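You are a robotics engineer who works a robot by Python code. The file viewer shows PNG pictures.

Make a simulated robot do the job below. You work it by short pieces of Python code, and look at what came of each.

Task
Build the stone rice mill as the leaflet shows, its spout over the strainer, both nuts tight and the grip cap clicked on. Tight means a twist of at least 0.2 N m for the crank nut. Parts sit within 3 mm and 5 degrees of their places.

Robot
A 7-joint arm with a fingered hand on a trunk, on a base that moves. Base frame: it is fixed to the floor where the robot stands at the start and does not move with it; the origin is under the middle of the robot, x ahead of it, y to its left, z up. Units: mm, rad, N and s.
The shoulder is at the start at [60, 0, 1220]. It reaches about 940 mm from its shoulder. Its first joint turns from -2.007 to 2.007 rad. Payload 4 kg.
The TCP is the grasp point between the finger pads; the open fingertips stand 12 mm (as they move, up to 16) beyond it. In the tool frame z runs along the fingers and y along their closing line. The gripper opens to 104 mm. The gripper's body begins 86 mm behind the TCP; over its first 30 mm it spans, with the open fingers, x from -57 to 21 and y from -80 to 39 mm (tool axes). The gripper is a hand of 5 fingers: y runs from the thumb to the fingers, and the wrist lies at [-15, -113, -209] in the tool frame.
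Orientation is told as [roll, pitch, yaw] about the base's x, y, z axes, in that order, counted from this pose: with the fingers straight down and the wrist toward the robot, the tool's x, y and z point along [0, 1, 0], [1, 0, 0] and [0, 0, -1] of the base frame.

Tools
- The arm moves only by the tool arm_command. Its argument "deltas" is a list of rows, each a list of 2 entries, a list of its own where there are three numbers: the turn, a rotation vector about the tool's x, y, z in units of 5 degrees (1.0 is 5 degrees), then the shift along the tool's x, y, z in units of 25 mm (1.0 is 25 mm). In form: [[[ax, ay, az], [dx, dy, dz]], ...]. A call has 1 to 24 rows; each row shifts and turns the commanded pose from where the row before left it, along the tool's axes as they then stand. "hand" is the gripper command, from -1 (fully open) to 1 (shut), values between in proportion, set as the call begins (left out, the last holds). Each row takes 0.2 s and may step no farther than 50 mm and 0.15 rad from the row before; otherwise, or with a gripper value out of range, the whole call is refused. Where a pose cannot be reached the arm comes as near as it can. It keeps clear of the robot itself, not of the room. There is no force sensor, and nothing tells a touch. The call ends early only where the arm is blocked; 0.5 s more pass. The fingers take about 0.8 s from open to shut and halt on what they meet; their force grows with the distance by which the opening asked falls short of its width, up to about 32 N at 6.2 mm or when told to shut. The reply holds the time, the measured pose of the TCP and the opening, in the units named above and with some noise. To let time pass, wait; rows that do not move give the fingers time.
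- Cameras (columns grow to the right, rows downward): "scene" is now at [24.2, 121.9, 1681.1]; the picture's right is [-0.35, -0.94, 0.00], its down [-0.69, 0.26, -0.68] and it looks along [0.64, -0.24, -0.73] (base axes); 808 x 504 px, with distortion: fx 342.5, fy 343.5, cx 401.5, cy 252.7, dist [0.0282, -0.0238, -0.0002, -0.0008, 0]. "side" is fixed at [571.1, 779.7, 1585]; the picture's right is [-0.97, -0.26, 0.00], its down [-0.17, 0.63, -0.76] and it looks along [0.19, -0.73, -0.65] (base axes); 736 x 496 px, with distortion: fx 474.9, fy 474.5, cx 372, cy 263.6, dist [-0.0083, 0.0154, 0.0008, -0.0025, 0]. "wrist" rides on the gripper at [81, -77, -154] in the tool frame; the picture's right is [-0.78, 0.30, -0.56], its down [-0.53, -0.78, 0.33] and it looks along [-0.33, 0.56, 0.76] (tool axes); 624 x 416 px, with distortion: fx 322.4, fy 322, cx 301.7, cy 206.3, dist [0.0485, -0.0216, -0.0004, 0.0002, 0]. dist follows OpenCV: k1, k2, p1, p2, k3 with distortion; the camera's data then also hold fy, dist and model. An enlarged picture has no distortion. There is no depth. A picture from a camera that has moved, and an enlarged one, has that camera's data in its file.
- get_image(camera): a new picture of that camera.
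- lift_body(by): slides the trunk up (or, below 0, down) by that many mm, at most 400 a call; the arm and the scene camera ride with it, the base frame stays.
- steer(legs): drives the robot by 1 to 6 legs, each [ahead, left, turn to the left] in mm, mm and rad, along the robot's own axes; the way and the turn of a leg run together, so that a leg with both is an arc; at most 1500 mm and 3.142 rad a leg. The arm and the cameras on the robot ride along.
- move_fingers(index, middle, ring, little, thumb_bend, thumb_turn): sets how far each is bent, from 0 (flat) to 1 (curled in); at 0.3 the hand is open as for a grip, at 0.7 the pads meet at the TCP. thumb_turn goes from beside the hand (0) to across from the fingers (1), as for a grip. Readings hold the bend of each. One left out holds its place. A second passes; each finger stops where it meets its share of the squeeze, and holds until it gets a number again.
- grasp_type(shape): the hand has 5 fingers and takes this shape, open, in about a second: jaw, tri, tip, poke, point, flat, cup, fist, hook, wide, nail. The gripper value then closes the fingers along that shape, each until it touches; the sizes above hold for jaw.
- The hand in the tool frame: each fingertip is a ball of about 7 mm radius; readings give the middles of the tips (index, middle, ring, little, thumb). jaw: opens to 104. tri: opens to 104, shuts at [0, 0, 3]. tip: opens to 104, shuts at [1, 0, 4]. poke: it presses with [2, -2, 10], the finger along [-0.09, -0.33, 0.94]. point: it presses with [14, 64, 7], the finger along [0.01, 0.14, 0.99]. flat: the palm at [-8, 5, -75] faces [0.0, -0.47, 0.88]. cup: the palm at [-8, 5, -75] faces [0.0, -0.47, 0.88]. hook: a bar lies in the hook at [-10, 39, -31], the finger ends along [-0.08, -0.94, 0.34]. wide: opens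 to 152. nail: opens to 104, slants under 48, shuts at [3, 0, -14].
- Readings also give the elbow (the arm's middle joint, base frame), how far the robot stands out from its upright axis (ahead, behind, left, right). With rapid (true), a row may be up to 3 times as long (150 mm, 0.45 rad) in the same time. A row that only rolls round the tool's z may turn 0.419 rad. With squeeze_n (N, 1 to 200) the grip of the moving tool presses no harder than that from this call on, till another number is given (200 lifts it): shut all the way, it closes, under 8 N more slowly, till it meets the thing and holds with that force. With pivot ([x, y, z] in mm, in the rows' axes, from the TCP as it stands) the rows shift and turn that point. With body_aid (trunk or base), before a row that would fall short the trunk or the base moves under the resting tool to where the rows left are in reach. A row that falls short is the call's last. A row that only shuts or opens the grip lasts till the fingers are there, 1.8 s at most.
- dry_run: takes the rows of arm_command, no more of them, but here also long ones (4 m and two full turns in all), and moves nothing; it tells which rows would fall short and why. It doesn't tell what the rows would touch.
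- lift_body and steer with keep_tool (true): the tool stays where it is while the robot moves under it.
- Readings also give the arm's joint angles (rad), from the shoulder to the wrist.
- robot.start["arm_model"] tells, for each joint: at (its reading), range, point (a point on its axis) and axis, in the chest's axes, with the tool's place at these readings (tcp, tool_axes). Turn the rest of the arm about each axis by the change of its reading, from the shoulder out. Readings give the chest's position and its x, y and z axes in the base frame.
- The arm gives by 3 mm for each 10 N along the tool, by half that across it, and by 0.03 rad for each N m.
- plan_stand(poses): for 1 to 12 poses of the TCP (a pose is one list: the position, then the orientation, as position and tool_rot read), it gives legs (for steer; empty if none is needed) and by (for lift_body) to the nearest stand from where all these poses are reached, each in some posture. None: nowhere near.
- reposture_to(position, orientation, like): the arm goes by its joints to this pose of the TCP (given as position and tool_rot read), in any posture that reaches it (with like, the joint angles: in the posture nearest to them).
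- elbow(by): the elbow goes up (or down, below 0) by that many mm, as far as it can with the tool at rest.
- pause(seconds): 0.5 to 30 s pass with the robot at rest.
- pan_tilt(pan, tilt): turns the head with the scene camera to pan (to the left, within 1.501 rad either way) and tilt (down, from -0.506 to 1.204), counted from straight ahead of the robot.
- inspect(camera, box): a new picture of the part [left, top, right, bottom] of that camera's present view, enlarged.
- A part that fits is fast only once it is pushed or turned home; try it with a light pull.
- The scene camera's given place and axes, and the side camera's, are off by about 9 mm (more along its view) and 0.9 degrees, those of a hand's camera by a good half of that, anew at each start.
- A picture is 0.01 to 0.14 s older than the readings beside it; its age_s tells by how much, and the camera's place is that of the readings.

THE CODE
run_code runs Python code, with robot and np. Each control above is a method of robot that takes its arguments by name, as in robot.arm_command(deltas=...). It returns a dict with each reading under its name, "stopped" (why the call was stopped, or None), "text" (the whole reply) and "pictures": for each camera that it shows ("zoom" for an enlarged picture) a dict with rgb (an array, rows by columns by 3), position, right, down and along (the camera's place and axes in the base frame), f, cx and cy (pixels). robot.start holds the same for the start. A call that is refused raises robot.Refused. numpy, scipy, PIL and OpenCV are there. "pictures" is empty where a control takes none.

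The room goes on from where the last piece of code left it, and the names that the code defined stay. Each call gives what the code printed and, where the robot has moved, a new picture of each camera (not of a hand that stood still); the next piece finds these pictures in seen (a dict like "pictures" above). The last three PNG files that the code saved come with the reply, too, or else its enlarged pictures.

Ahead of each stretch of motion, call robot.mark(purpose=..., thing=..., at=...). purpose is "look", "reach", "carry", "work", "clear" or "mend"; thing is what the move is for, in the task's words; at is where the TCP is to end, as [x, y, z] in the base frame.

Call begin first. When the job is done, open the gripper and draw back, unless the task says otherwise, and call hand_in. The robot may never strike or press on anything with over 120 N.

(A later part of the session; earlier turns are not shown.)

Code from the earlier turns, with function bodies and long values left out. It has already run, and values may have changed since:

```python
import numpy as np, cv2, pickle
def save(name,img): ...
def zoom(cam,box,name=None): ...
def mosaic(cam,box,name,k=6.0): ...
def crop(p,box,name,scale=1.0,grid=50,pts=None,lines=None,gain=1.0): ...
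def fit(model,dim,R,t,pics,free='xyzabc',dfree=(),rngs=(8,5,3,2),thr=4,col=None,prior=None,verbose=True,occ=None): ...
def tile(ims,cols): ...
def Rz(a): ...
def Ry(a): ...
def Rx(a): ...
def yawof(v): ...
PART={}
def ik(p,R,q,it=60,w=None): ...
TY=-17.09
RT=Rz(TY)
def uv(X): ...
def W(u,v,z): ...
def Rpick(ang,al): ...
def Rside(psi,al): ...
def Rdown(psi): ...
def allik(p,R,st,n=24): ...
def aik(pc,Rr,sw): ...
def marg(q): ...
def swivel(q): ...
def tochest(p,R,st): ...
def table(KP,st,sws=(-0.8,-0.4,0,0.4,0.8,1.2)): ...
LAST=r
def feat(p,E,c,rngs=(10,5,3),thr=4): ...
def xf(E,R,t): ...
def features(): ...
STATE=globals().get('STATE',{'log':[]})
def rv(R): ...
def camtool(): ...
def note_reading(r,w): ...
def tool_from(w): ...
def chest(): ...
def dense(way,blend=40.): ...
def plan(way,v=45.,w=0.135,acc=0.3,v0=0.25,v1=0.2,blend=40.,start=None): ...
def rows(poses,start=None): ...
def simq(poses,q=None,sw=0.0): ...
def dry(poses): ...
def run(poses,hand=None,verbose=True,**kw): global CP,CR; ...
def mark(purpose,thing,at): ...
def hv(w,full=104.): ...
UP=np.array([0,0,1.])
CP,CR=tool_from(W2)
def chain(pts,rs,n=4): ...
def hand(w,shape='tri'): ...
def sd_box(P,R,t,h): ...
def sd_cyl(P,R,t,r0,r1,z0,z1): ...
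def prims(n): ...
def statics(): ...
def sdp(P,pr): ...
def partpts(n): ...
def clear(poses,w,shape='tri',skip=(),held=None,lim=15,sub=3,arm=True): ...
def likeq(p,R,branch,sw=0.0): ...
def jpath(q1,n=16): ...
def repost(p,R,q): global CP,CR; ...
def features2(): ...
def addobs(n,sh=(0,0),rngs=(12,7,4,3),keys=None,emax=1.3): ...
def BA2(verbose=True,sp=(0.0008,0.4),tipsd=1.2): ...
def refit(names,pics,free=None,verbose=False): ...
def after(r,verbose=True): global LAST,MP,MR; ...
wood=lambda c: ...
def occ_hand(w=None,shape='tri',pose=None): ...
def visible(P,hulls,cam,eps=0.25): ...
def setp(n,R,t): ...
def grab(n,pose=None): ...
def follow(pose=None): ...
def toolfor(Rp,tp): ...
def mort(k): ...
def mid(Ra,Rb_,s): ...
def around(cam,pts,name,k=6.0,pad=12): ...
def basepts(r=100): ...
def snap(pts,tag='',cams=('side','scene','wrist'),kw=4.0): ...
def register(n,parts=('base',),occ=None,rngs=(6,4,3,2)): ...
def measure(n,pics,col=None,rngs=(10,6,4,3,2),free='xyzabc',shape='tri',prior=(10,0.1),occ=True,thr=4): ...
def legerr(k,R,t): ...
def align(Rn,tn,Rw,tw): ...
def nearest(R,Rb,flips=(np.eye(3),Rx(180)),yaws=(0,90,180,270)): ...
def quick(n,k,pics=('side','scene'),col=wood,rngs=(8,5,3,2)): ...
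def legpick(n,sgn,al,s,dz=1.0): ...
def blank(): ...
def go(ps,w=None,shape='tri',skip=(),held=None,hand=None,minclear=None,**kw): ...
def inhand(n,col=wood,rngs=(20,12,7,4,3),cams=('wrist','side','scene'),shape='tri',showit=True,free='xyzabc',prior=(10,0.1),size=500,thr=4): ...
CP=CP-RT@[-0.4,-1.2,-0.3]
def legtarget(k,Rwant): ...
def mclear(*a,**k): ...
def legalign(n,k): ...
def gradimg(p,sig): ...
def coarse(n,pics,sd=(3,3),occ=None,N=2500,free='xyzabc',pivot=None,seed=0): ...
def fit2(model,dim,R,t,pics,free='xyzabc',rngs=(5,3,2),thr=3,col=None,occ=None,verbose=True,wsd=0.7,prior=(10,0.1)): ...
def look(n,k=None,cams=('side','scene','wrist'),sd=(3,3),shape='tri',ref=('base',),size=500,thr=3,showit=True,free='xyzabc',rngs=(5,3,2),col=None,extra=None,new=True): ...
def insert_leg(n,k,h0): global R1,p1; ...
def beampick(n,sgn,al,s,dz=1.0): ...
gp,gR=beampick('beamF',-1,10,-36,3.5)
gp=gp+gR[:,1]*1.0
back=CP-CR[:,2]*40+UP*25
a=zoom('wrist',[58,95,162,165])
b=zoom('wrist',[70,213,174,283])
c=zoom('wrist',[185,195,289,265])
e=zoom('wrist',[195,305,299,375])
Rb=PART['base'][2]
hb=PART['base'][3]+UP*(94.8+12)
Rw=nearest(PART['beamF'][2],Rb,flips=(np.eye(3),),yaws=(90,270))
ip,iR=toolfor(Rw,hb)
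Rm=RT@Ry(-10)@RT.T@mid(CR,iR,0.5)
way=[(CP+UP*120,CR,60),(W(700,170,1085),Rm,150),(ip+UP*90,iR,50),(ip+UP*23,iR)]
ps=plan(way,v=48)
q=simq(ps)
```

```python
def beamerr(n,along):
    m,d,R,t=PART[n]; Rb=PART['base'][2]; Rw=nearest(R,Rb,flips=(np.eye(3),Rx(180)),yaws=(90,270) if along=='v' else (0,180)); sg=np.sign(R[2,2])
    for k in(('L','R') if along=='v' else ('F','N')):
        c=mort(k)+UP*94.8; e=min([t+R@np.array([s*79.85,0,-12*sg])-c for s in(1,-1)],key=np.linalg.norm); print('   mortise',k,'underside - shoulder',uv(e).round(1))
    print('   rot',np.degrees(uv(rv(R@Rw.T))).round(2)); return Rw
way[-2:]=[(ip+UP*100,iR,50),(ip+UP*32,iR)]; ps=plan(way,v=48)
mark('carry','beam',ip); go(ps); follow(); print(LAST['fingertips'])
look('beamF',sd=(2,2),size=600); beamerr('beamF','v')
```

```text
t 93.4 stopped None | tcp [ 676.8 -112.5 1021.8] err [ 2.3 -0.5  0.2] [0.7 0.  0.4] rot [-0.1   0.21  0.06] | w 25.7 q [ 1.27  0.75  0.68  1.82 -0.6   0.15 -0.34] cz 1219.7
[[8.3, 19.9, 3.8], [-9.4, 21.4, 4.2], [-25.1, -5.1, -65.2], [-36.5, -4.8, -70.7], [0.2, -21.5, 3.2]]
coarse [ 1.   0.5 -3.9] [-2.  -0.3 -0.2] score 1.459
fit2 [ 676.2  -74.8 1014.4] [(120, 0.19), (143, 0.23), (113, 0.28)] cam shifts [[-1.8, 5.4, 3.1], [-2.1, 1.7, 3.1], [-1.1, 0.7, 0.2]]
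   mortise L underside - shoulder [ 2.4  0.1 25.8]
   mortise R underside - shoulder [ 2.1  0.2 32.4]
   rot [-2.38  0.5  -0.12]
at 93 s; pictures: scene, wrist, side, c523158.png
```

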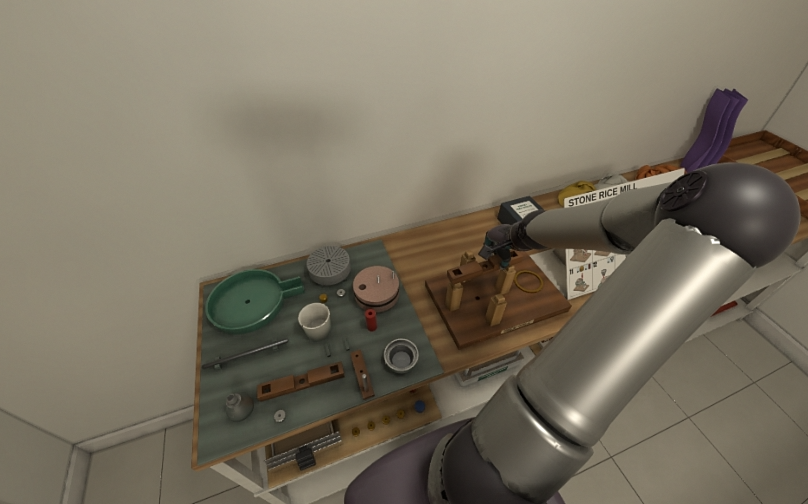

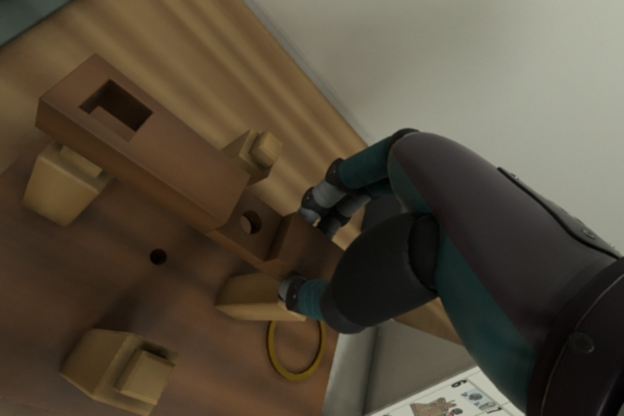

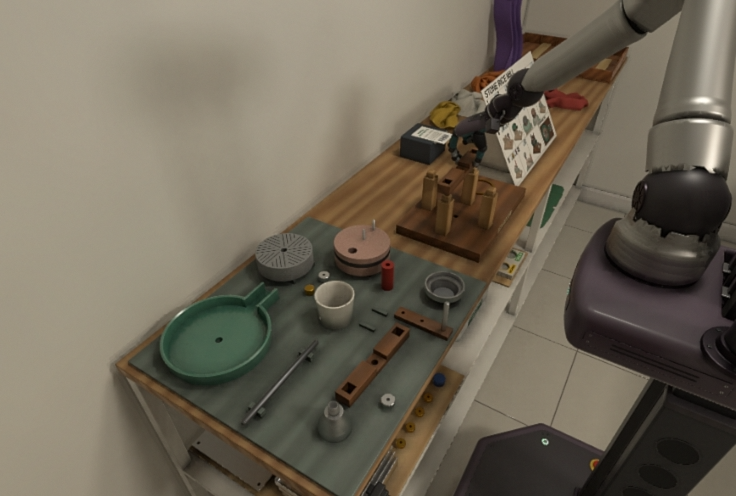

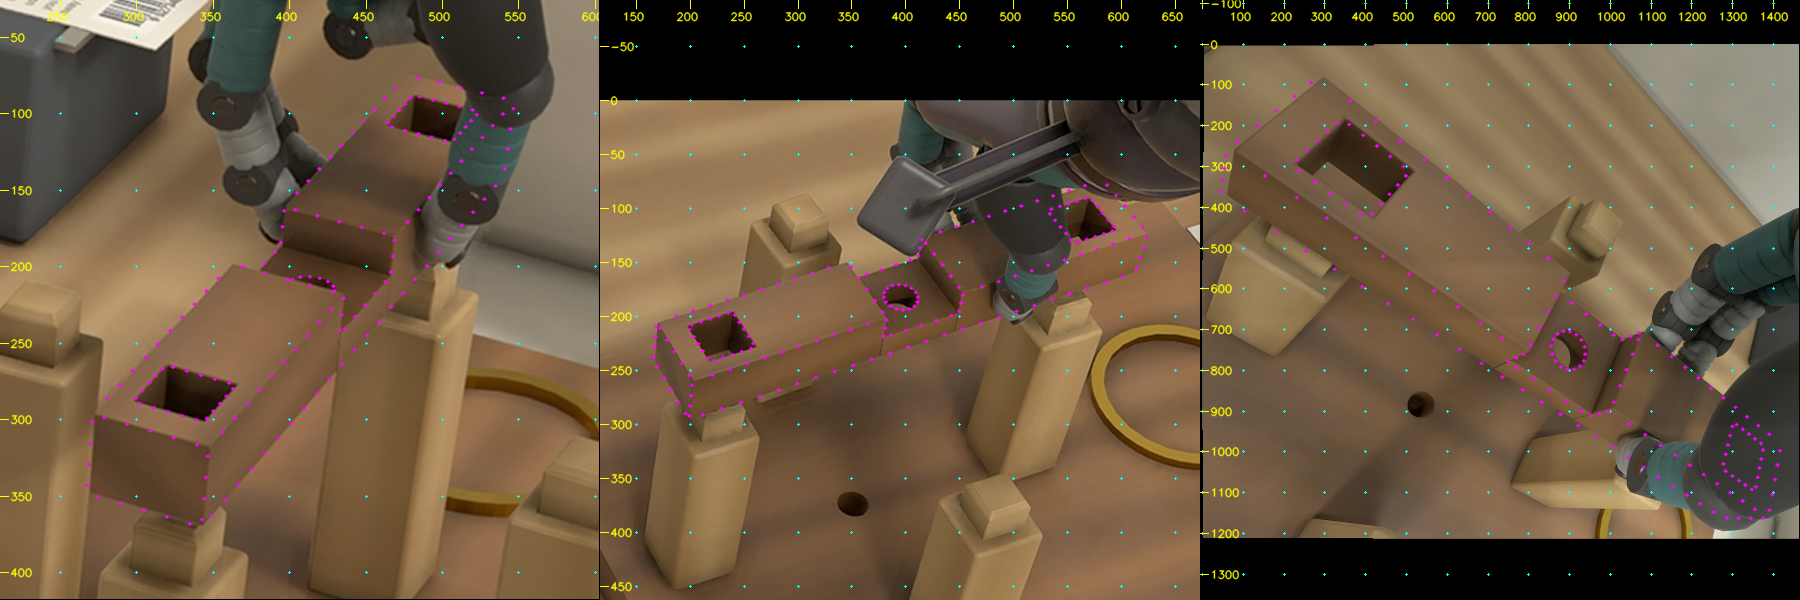

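```python
for n,k in(('leg_left','L'),('leg_near','R'),('leg_mid','F'),('leg_far','N')):
    m,d,R,t=PART[n]; d_,R2,t2=fit(m,d,R,t,['s1','h1'],'xy',rngs=(4,3,2),verbose=False); print(k,uv(t2-mort(k)).round(1))
m,d,R2,t2=PART['beamF']; grab('beamF'); Rw=beamerr('beamF','v'); p1,R1=align(R2,t2,Rw,hb)
run(plan([(p1+UP*19,R1)],v=8,w=0.03)); follow()
look('beamF',sd=(1,1),showit=False); beamerr('beamF','v'); blank()
```

```text
L [ 0.1  0.7 47.6]
R [ 0.3  1.  47.4]
F [ 0.1  0.1 47.4]
N [-0.4  0.2 47.4]
   mortise L underside - shoulder [ 2.4  0.1 25.8]
   mortise R underside - shoulder [ 2.1  0.2 32.4]
   rot [-2.38  0.5  -0.12]
t 94.7 stopped None | tcp [ 671.  -114.5 1009.7] err [-1.1 -1.6 -0.3] [-0.9 -0.5  0.5] rot [ 0.12  0.03 -0.01] | w 25.7 q [ 1.33  0.81  0.73  1.81 -0.6   0.15 -0.38] cz 1219.7
coarse [ 1.5 -0.6 -0.5] [-0.3  0.  -0. ] score 1.508
fit2 [ 671.5  -75.7 1004.4] [(120, 0.23), (144, 0.2), (112, 0.34)] cam shifts [[-1.3, 3.9, 2.2], [-2.2, 1.5, 3.0], [-0.1, 1.5, 0.6]]
   mortise L underside - shoulder [-2.2 -0.2 19.1]
   mortise R underside - shoulder [-2.4 -0.3 19.1]
   rot [ 0.02 -0.06 -0.06]
at 95 s; pictures: scene, wrist, side, z.png
```

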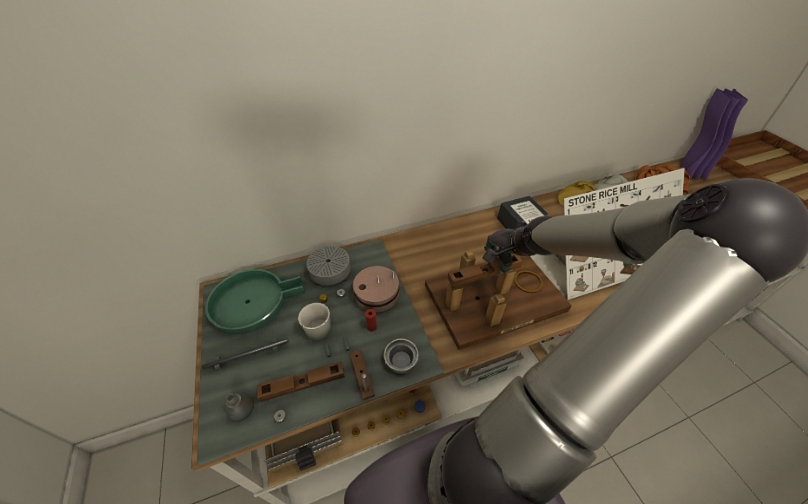

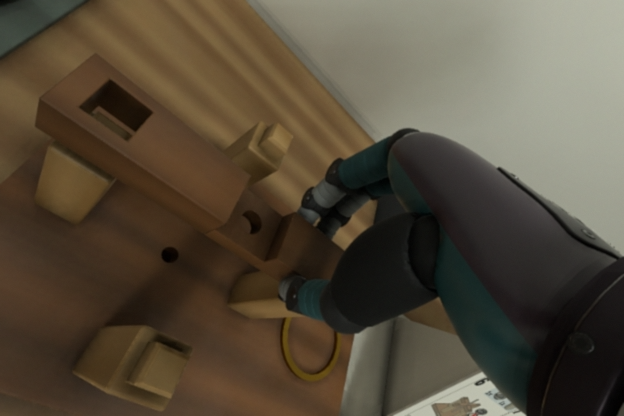

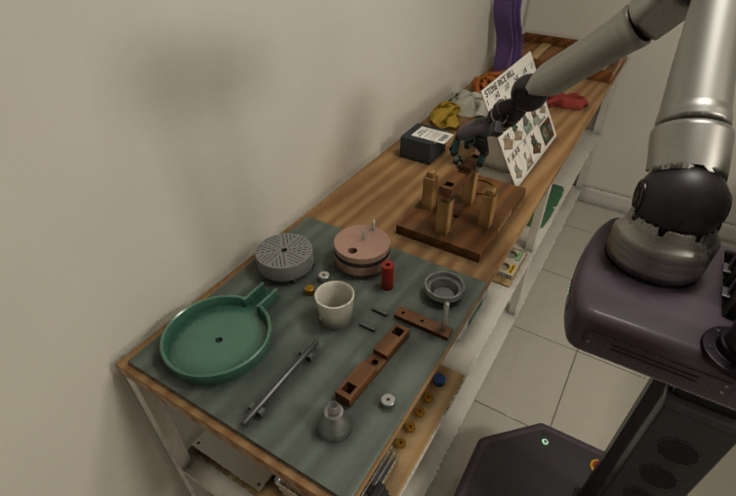

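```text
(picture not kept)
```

```python
p1=p1+RT@[1.8,0.9,0]; mark('work','beam',p1)
run([(p1+UP*h,R1) for h in(18.5,17,15,12.5,9,5,1,-2)]); follow(); print(LAST['fingertips'])
look('beamF',sd=(2,2),size=600); beamerr('beamF','v')
```

```text
t 96.6 stopped None | tcp [ 672.9 -113.   989.7] err [-1.  -1.   0.7] [-1.2  0.1  2.5] rot [0.03 0.04 0.09] | w 25.7 q [ 1.29  0.84  0.68  1.81 -0.61  0.11 -0.37] cz 1219.8
[[8.3, 19.9, 3.8], [-9.4, 21.4, 4.2], [-25.1, -5.1, -65.2], [-36.5, -4.8, -70.7], [0.2, -21.5, 3.2]]
coarse [ 1.1 -0.7  0.2] [-0.2  0.4  0.1] score 1.459
fit2 [673.3 -74.7 985. ] [(119, 0.22), (133, 0.19), (112, 0.29)] cam shifts [[-1.4, 4.0, 2.4], [-2.3, 1.7, 3.2], [0.0, 1.0, 1.3]]
   mortise L underside - shoulder [-0.6  0.8 -0.3]
   mortise R underside - shoulder [-0.4  0.7 -0.2]
   rot [-0.02 -0.25  0.06]
at 97 s; pictures: scene, wrist, side, c524049.png
```

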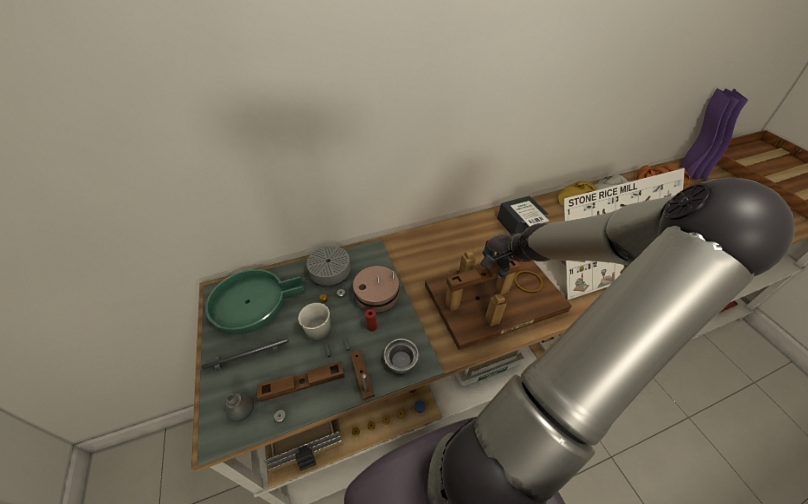

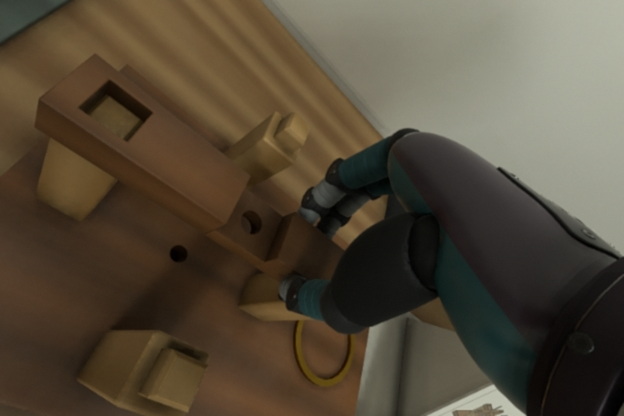

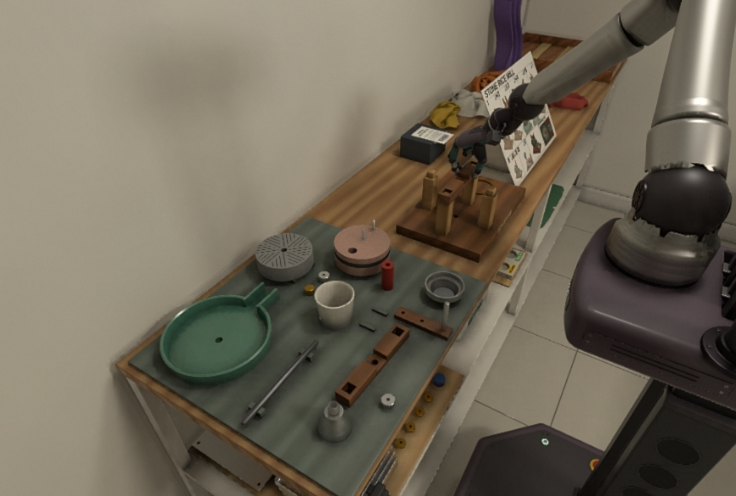

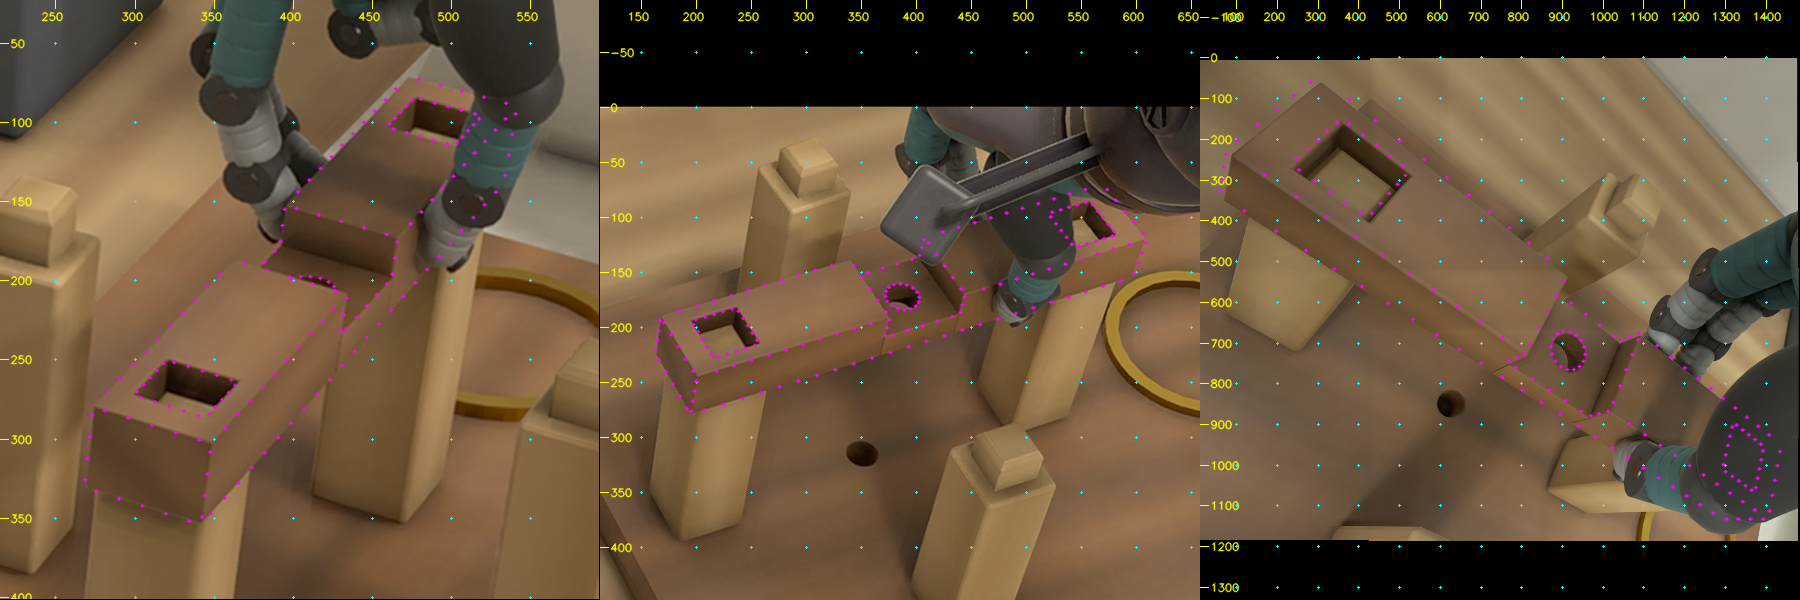

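```python
STATE['held']=None
AL=25
gp,gR=beampick('beamN',-1,AL,40,2.5); print(uv(gp)); clear([(gp+UP*60,gR),(gp,gR)],46,sub=8)
SP=W(630,430,858+99.75+40)
def standpose(psi,c=SP): R=Rside(psi,AL); return c-R[:,2]*3.5,R
fR=Rpick(180,AL); fp=hb+RT@[40,0,0]-fR[:,2]*3.5
seq=[(CP+UP*70,CR),(gp+UP*130,gR),(gp,gR),(gp+UP*100,gR),(standpose(150)[0]+UP*40,standpose(150)[1])]+[standpose(s) for s in(150,105,60,15,-30)]+[(standpose(-30)[0]+UP*80,standpose(-30)[1]),(fp+UP*100,fR),(fp,fR)]
print(robot.dry_run(deltas=rows(seq))['text'])
clear([standpose(s) for s in range(150,-31,-10)],80,skip=['beamN'],lim=30)
clear([(fp+UP*60,fR),(fp,fR)],46,skip=['beamN'],lim=20)
way=[(CP+UP*70,CR,50),(W(690,200,1090),RT@Ry(-10)@RT.T@mid(CR,gR,0.5),150),(gp+UP*120,gR,70),(gp,gR)]
ps=plan(way); clear(ps,46); print(len(ps),dry(ps)[:60])
```

```text
[612.98 477.18 875.67]
clear: mat/index 3.8@1, beamN/thumb 6.3@1, beamN/index 7.0@1, beamN/middle 7.0@1, mat/thumb 7.2@1, mat/middle 10.5@1, table/index 10.6@1, table/thumb 14.0@1 of 2
would fall short: row 9, 10, 11, 12 (row 9: the arm would meet the robot's body; short by 1.0 mm and 0.384 rad; another posture of the arm reaches the last pose; with body_aid the robot looks for a place from which the rows are in reach)
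fingertips at the last pose, as now bent (base frame): [[661.0, -303.0, 982.0], [646.0, -300.0, 989.0], [668.0, -279.0, 1058.0], [659.0, -276.0, 1068.0], [666.0, -262.0, 986.0]]
clear: all > 30 of 19
clear: beamF/middle 8.9@1, beamF/thumb 16.7@1, leg_mid/index 16.9@1 of 2
clear: mat/index 3.8@19, beamN/thumb 6.3@19, beamF/thumb 7.0@0, beamN/index 7.0@19, beamN/middle 7.0@19, mat/thumb 7.2@19, beamF/index 8.3@0, beamF/middle 8.6@0, mat/middle 10.5@19, table/index 10.6@19, table/thumb 14.0@19 of 20
20 every row is in reach
fingertips at the last pose, as now be
at 97 s; pictures: scene, wrist, side
```

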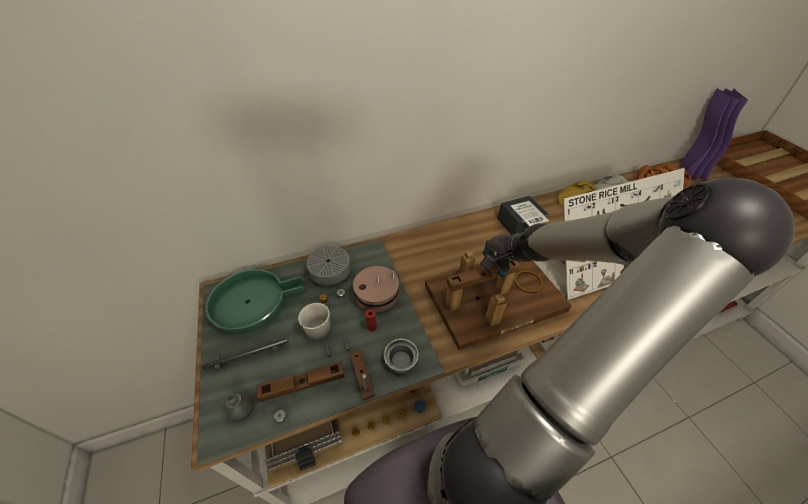

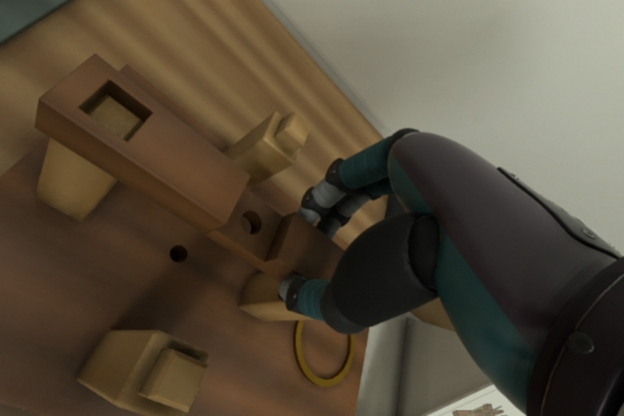

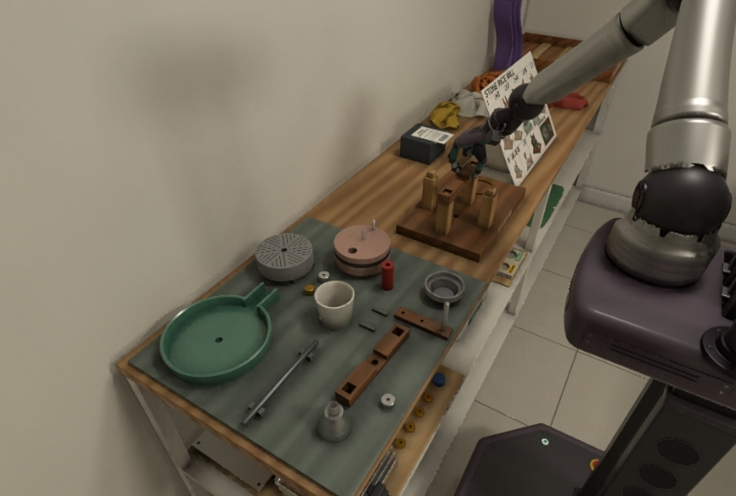

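```python
def tryseq(AL,u,v,p1_,p2_,fin=180):
    gp,gR=beampick('beamN',-1,AL,40,2.5); c=W(u,v,997.75)
    sp=lambda psi:(c-Rside(psi,AL)[:,2]*3.5,Rside(psi,AL))
    fR=Rpick(fin,AL); fp=hb+RT@[40 if fin==180 else -40,0,0]-fR[:,2]*3.5
    seq=[(CP+UP*70,CR),(gp+UP*130,gR),(gp,gR),(gp+UP*100,gR),(sp(p1_)[0]+UP*40,sp(p1_)[1])]+[sp(s) for s in np.linspace(p1_,p2_,7)]+[(sp(p2_)[0]+UP*80,sp(p2_)[1]),(fp+UP*100,fR),(fp,fR)]
    return robot.dry_run(deltas=rows(seq))['text'].split('\n')[0][:150]
for a in[(25,630,430,150,-30),(25,660,430,165,-15),(25,680,480,150,-30),(40,630,430,150,-30),(40,670,450,165,-15),(25,640,400,135,-45),(25,630,430,-30,150,0),(40,630,430,-30,150,0),(40,670,450,-20,160,0)]:
    print(a,tryseq(*a))
```

```text
(25, 630, 430, 150, -30) every row is in reach
(25, 660, 430, 165, -15) every row is in reach
(25, 680, 480, 150, -30) every row is in reach
(40, 630, 430, 150, -30) every row is in reach
(40, 670, 450, 165, -15) every row is in reach
(25, 640, 400, 135, -45) would fall short: row 10, 11, 12, 13, 14 (row 10: the arm would meet the robot's body; short by 1.0 mm and 0.332 rad; another posture of the arm reach
(25, 630, 430, -30, 150, 0) every row is in reach
(40, 630, 430, -30, 150, 0) every row is in reach
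(40, 670, 450, -20, 160, 0) every row is in reach
at 97 s; pictures: scene, wrist, side
```

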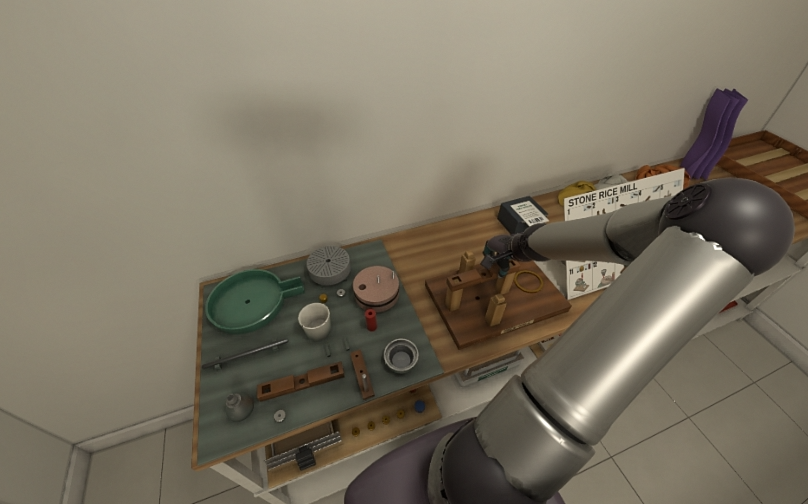

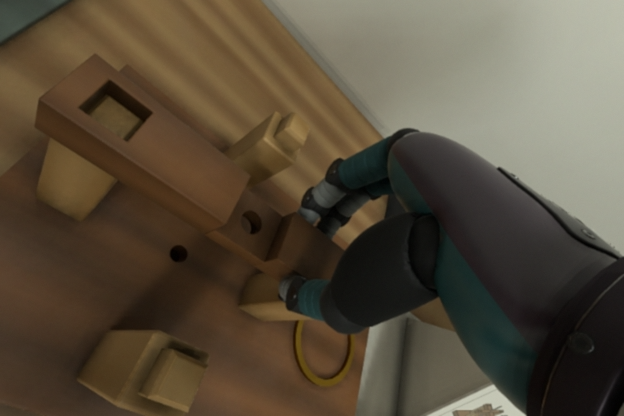

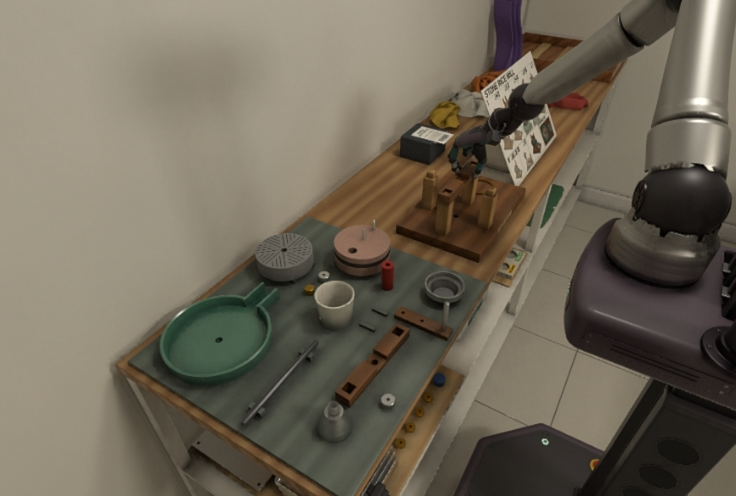

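```python
AL=28; print(tryseq(AL,670,450,160,-20))
gp,gR=beampick('beamN',-1,AL,40,2.8)
way=[(CP+UP*70,CR,50),(W(690,200,1090),RT@Ry(-10)@RT.T@mid(CR,gR,0.5),150),(gp+UP*120,gR,70),(gp,gR)]
ps=plan(way)
mark('clear','beam',CP+UP*70); run([(CP,CR)],hand=hv(46,102))
mark('reach','beam',gp); go(ps)
look('beamN',cams=('wrist','side'),ref=None,sd=None,free='xyzc',rngs=(8,5,3,2),showit=False); print((MR.T@(PART['beamN'][3]-MP)).round(1), 'tip heights',(MP+np.array(LAST['fingertips'])@MR.T)[[0,1,4],2]); blank()
```

```text
every row is in reach
t 98.3 stopped None | tcp [ 673.  -112.6  989.2] err [-0.9 -0.6  0.2] [ 0.2 -0.1  0.7] rot [0.01 0.01 0.07] | w 47.4 q [ 1.29  0.85  0.68  1.81 -0.61  0.11 -0.37] cz 1219.7
t 103.7 stopped None | tcp [612.6 477.7 874.7] err [-0.4  0.4 -1.2] [-1.   1.2 -1.2] rot [-0.07  0.02 -0.18] | w 47.4 q [-1.02  1.08 -0.09  1.65  2.04 -0.81 -1.31] cz 1220.7
fit2 [610.6 436.3 870.7] [(88, 0.31), (42, 0.43)] cam shifts [[-0.9, 0.1, -0.1], [-0.7, 1.3, 2.0]]
[-34.7   0.6  23.1] tip heights [867.29 874.67 873.06]
at 104 s; pictures: scene, wrist, side, z.png
```

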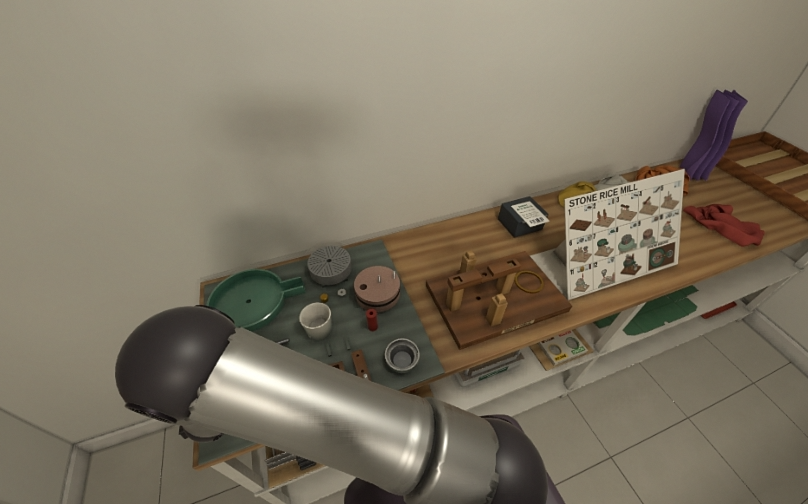

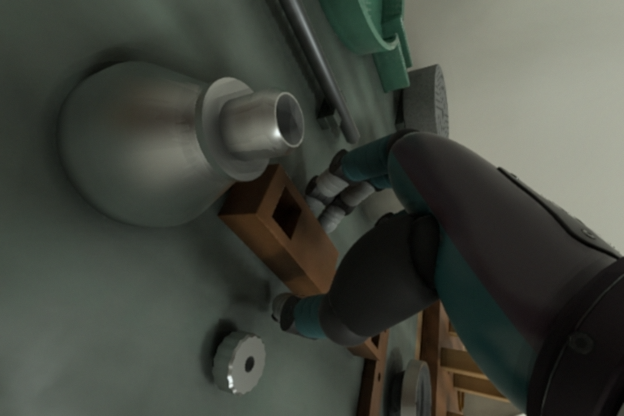

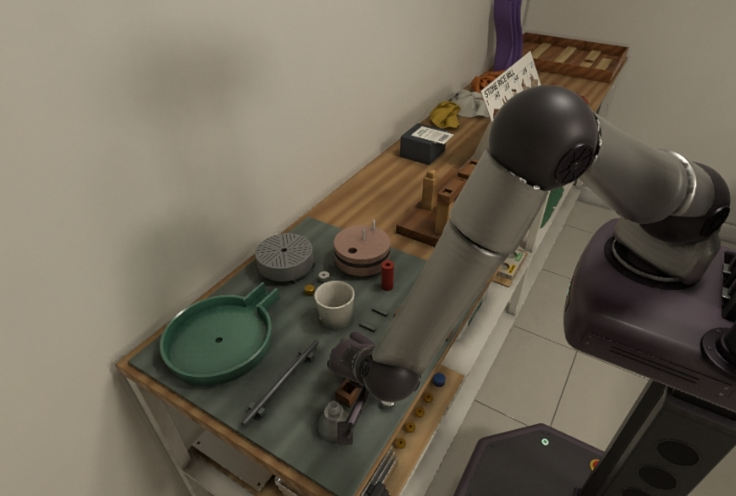

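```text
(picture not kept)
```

```python
mosaic('wrist',[45,45,320,240],'wristFun',k=3.0); mosaic('wrist',[195,315,300,400],'wristNut',k=6.0)
run([(CP,CR)],hand=1.0,squeeze_n=17); print(LAST['fingertips']); STATE['held']='beamN'
look('beamN',cams=('wrist','side'),ref=None,sd=(1.5,1.5),showit=False); grab('beamN'); print(STATE['T'][1])
MATZ=858.4; SC=W(670,450,MATZ+99.75)
def standR(psi):
    f=Rz(TY+psi)@[1,0,0]; return np.c_[UP,np.cross(-f,UP),-f]   # beam x up, notch toward the hand
Rs=standR(160); ip,iR=toolfor(Rs,SC); print(uv(ip),np.degrees(rv(iR@Rside(160,AL).T)))
Rm=RT@Ry(-12)@RT.T@mid(CR,iR,0.5)
way=[(CP+UP*70,CR,45),(W(660,470,1045),Rm,100),(ip+UP*55,iR,30),(ip+UP*9,iR)]
ps=plan(way,v=45); q=simq(ps); print(len(ps),q[::3]); clear(ps,28,held=('beamN',(MP,MR)),lim=25); print(dry(ps)[:100]); blank()
```

```text
t 105.4 stopped None | tcp [611.3 476.4 873.9] err [-1.7 -0.9 -2. ] [-1.5  0.1 -1. ] rot [-0.1  -0.03 -0.17] | w 26.3 q [-1.02  1.08 -0.09  1.65  2.04 -0.81 -1.31] cz 1220.6
[[9.4, 20.4, 3.2], [-9.2, 20.2, 3.8], [-24.6, -6.9, -58.8], [-36.3, -8.4, -65.0], [-0.5, -20.7, 3.2]]
coarse [-1.6 -1.1 -1.1] [-0.1  0.1  0.2] score 0.978
fit2 [609.1 435.2 869.6] [(96, 0.23), (42, 0.34)] cam shifts [[0.1, 0.2, 0.1], [-0.0, -0.0, -0.0]]
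[-34.38   0.28  23.17]
[674.09 448.55 999.38] [-0.36  0.31 -0.26]
19 [[-0.94  1.03  0.    1.67  1.97 -0.88 -1.31]
 [-0.83  0.73  0.    1.86  1.95 -0.64 -1.49]
 [-0.6   0.55  0.    1.94  2.33 -0.18 -2.14]
 [-0.35  0.57  0.    1.85  0.99  0.45 -1.01]
 [-0.19  0.75  0.    1.63  1.02  0.95 -1.14]
 [-0.12  1.01  0.    1.32  1.02  1.4  -1.13]
 [-0.11  1.21  0.    1.14  1.03  1.55 -1.16]]
clear: cup/HELD 1.9@10, mat/HELD 10.1@18, funnel/HELD 15.2@0, table/HELD 16.9@18, mat/index 20.8@0, mat/thumb 24.6@0 of 19
would fall short: row 16, 17, 18, 19 (row 16: the arm would meet the robot's body; short by 4.0 mm a
at 105 s; pictures: scene, wrist, side, z.png
```

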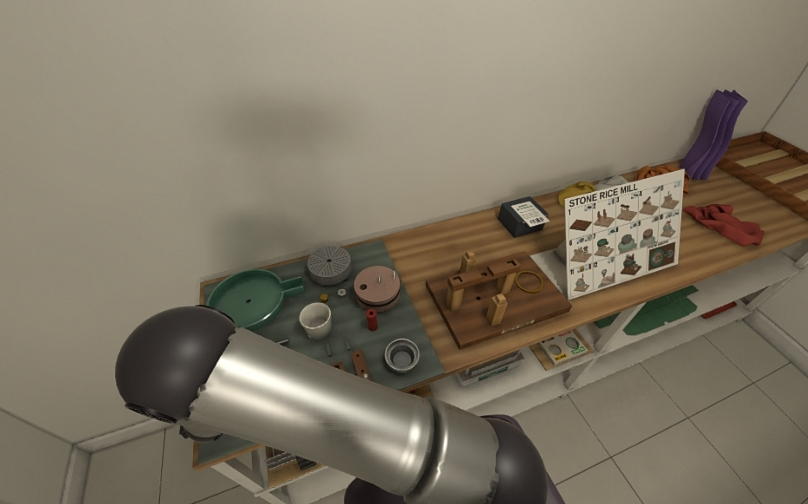

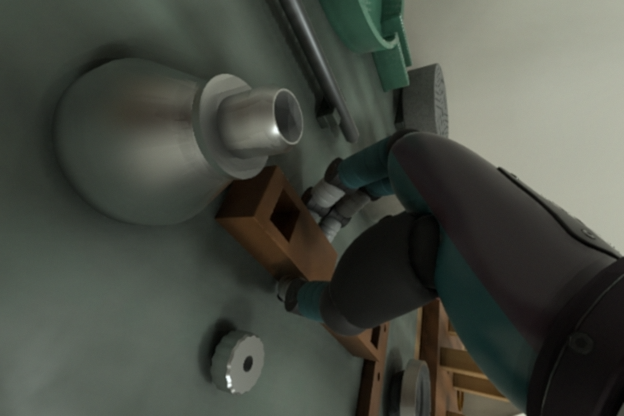

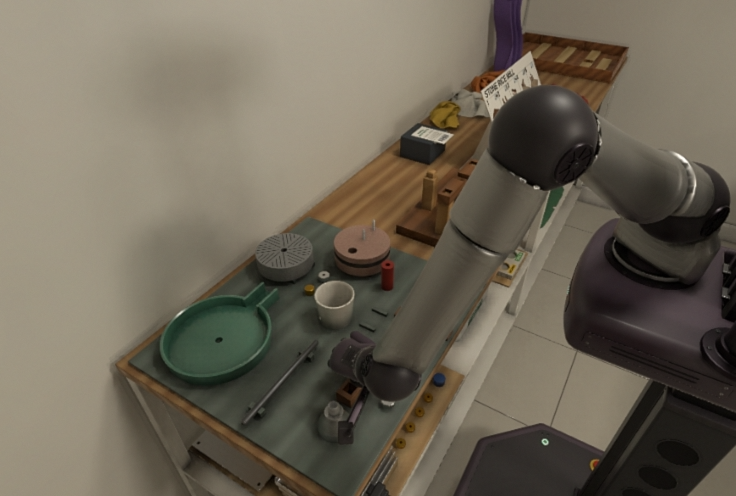

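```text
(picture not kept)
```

```python
def sp(psi,c=None): c=SC+UP*40 if c is None else c; R=Rside(psi,AL); return c-R[:,2]*3.5,R
fR=Rpick(180,AL); fp=hb+RT@[40,0,0]-fR[:,2]*3.5
for pit,psi in((28,160),(36,160),(36,150),(45,150)):
    Rs=standR(psi); ip,iR=toolfor(Rs,SC); Rm=RT@Ry(-pit)@RT.T@mid(CR,iR,0.45)
    way=[(CP+UP*80,CR,50),(W(645,475,1070),Rm,110),(ip+UP*65,iR,35),(ip+UP*9,iR)]
    ps=plan(way,v=45); q=simq(ps); print(pit,psi,len(ps),q[-1],np.abs(np.diff(q,axis=0)).max(0)); clear(ps,28,held=('beamN',(MP,MR)),lim=20); print('  ',dry(ps)[:120].split('\n')[0])
    seq=ps[::-1][::2][::-1]+[sp(s) for s in np.linspace(psi,psi-180,10)[1:]]+[(sp(psi-180)[0]+UP*80,sp(psi-180)[1]),(fp+UP*100,fR),(fp,fR)]
    print('  ',len(seq),robot.dry_run(deltas=rows(seq))['text'].split('\n')[0][:130])
```

```text
28 160 20 [-0.11  1.21  0.    1.14 -2.11 -1.55  1.98] [0.1  0.14 0.   0.12 1.64 0.17 1.56]
clear: mat/HELD 10.1@19, funnel/HELD 15.4@0, table/HELD 16.9@19, cup/HELD 17.7@14 of 20
   every row is in reach
   22 would fall short: row 15, 16, 17, 18, 19, 20, 21 (row 15: joint 5 at its end (1 is at the shoulder); short by 2.0 mm and 0.262 rad
36 160 21 [-0.11  1.21  0.    1.14 -2.11 -1.55  1.98] [0.11 0.13 0.   0.12 0.81 0.16 0.74]
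clear: mat/HELD 10.1@20, funnel/HELD 15.3@0, cup/HELD 16.6@15, table/HELD 16.9@20 of 21
   every row is in reach
   23 every row is in reach
36 150 20 [-0.08  1.14  0.    1.31 -2.   -1.42  1.94] [0.11 0.13 0.   0.12 0.63 0.15 0.56]
clear: mat/HELD 10.1@19, funnel/HELD 15.5@0, table/HELD 16.9@19, cup/HELD 17.7@14 of 20
   every row is in reach
   22 every row is in reach
45 150 21 [-0.08  1.14  0.    1.31 -2.   -1.42  1.94] [0.12 0.13 0.   0.12 0.45 0.14 0.4 ]
clear: mat/HELD 10.1@20, funnel/HELD 15.6@0, cup/HELD 16.4@15, table/HELD 16.9@20 of 21
   every row is in reach
   23 every row is in reach
at 105 s; pictures: scene, wrist, side
```

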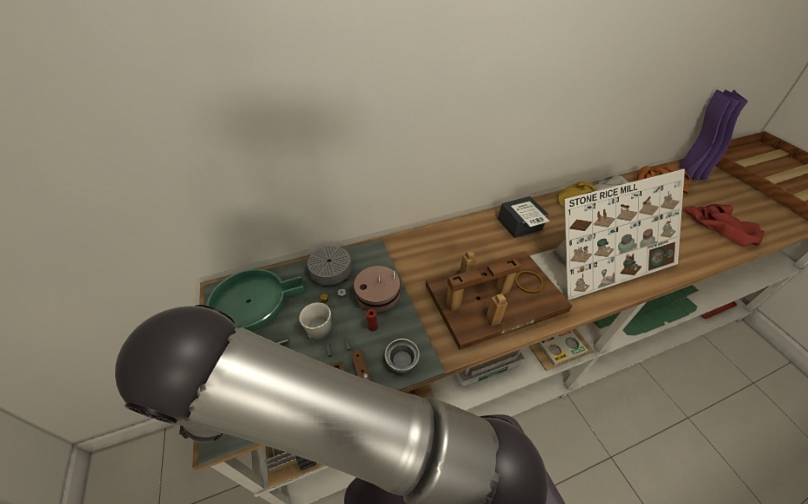

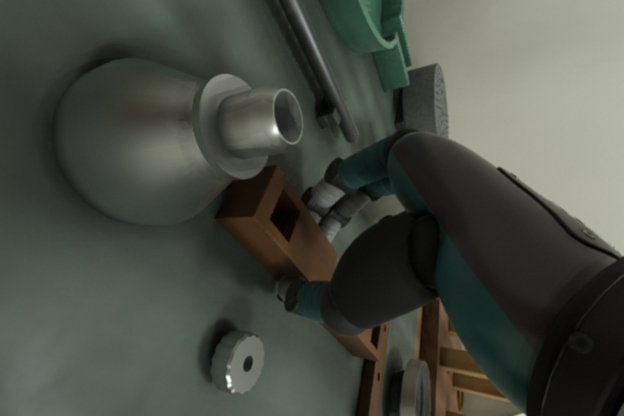

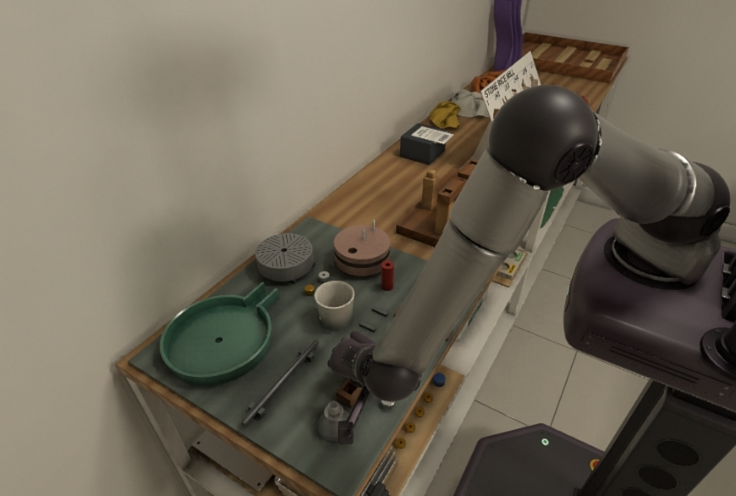

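```python
mark('carry','beam',ip); go(ps); follow(); print(LAST['fingertips'])
def standerr():
    m,d,R,t=PART['beamN']; b=t-R[:,0]*99.75; print('   foot',uv(b).round(1),'above mat',round(b[2]-MATZ,1),'lean deg (u,v)',np.degrees(uv(R[:,0])[:2]).round(2),'psi',round(yawof(-R[:,2])-TY,1))
look('beamN',ref=None,sd=(2,2.5),size=600); standerr()
```

```text
t 110.2 stopped None | tcp [ 672.   446.6 1006.2] err [-1.8 -1.3 -2.2] [-0.6 -0.5 -1.1] rot [-0.11  0.31 -0.2 ] | w 25.4 q [ 0.13  1.17  0.34  1.33 -2.27 -1.25  2.04] cz 1220.2
[[8.3, 18.8, 3.8], [-9.2, 20.2, 3.8], [-25.2, -4.9, -65.9], [-36.7, -5.1, -70.2], [-0.5, -20.7, 3.2]]
coarse [-1.1  0.2  0.5] [ 1.1  1.8 -0.1] score 1.794
fit2 [666.9 448.9 965.9] [(156, 0.38), (148, 0.2), (98, 0.33)] cam shifts [[-0.2, 0.3, 0.4], [0.8, 0.2, -1.3], [0.2, -0.4, 1.0]]
   foot [663.3 450.6 866.3] above mat 7.9 lean deg (u,v) [ 2.06 -0.97] psi 149.9
at 110 s; pictures: scene, wrist, side, c526382.png
```

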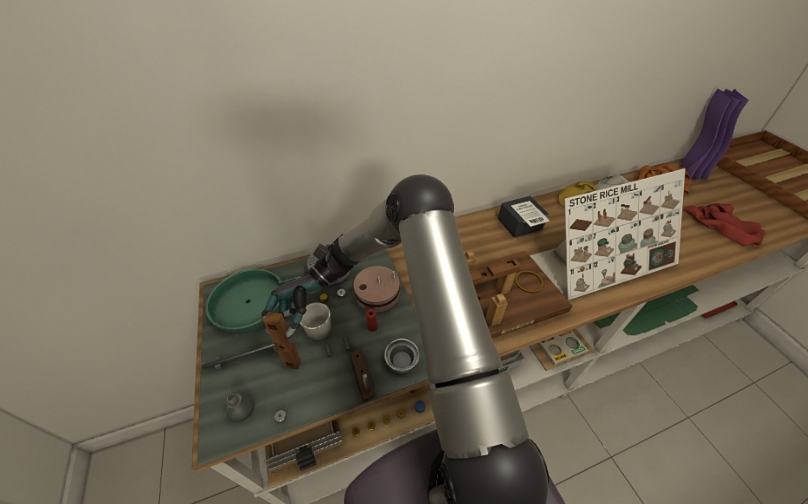

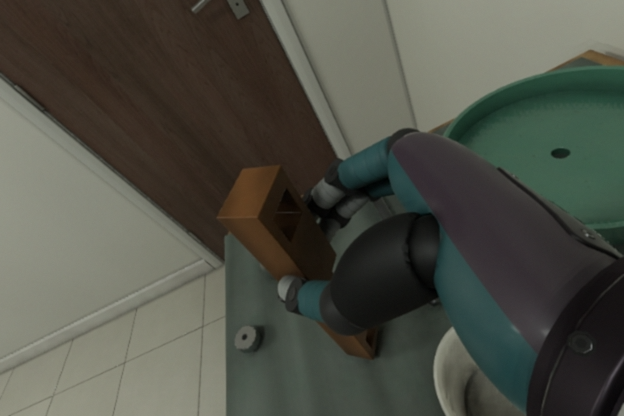

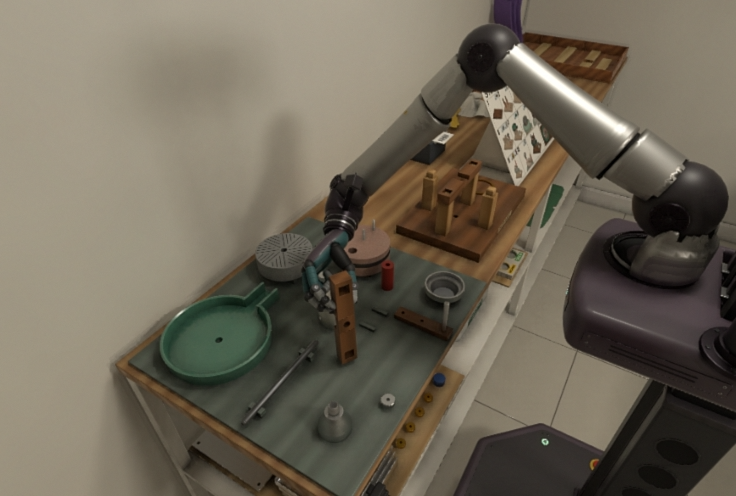

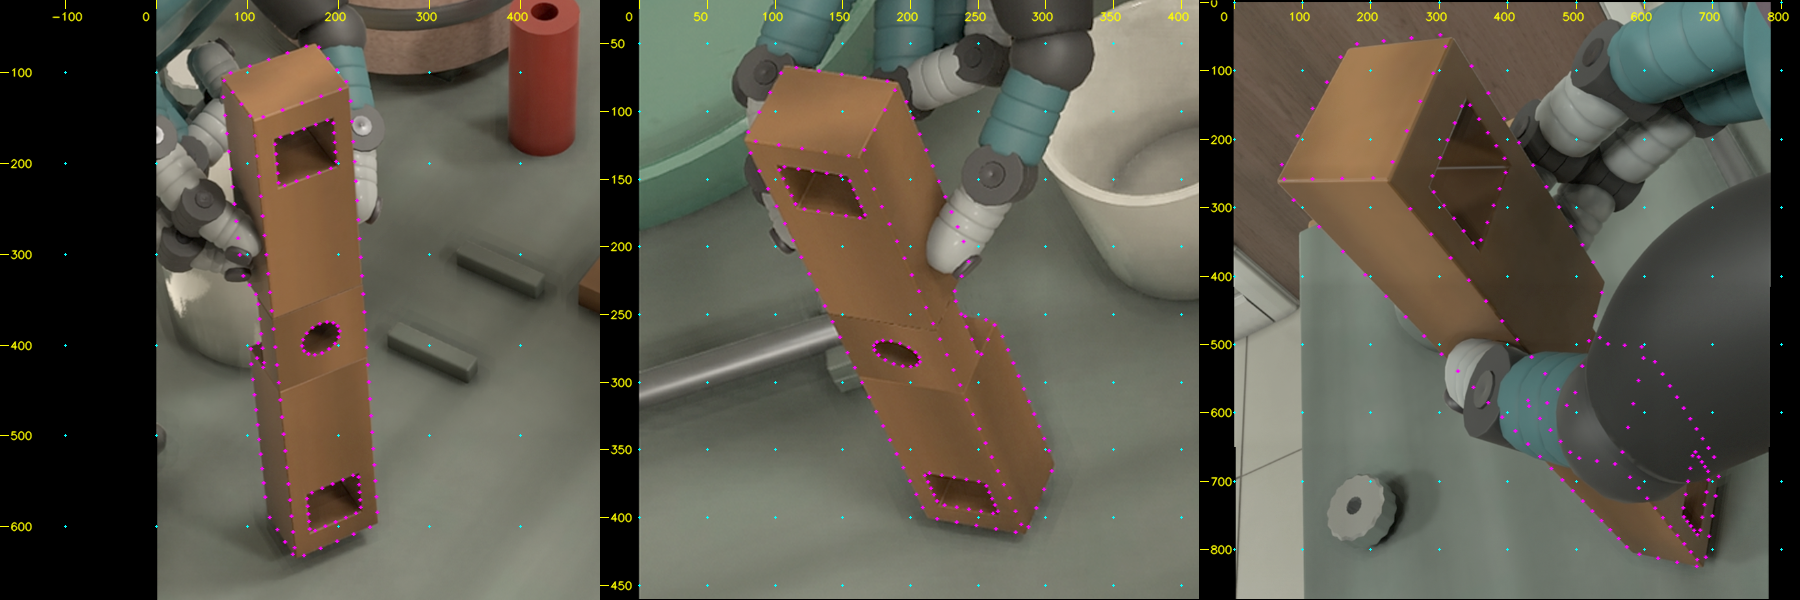

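```python
m,d,R2,t2=PART['beamN']; grab('beamN'); SC=W(668,448.5,MATZ+99.75); Rs=standR(150)
p1,R1=align(R2,t2,Rs,SC)
run(plan([(p1+UP*3,R1,2),(p1-UP*1.2,R1)],v=4,w=0.02)); follow()
look('beamN',ref=None,sd=(1,1),showit=False); standerr(); blank()
```

```text
t 111.4 stopped None | tcp [671.9 448.2 998.7] err [-1.5  0.1 -0.9] [-0.7  0.5 -0.6] rot [-0.08  0.21 -0.28] | w 25.6 q [ 0.13  1.17  0.35  1.34 -2.29 -1.21  2.02] cz 1219.9
coarse [ 0.4 -0.6 -0.4] [-0.7 -0.5 -0.8] score 1.8
fit2 [668.6 449.3 958.3] [(155, 0.39), (153, 0.24), (101, 0.38)] cam shifts [[-0.8, 1.1, 1.4], [1.1, 0.2, -1.8], [0.1, -0.1, 0.8]]
   foot [669.7 448.1 858.6] above mat 0.2 lean deg (u,v) [-0.67  0.69] psi 149.1
at 111 s; pictures: scene, wrist, side, z.png
```

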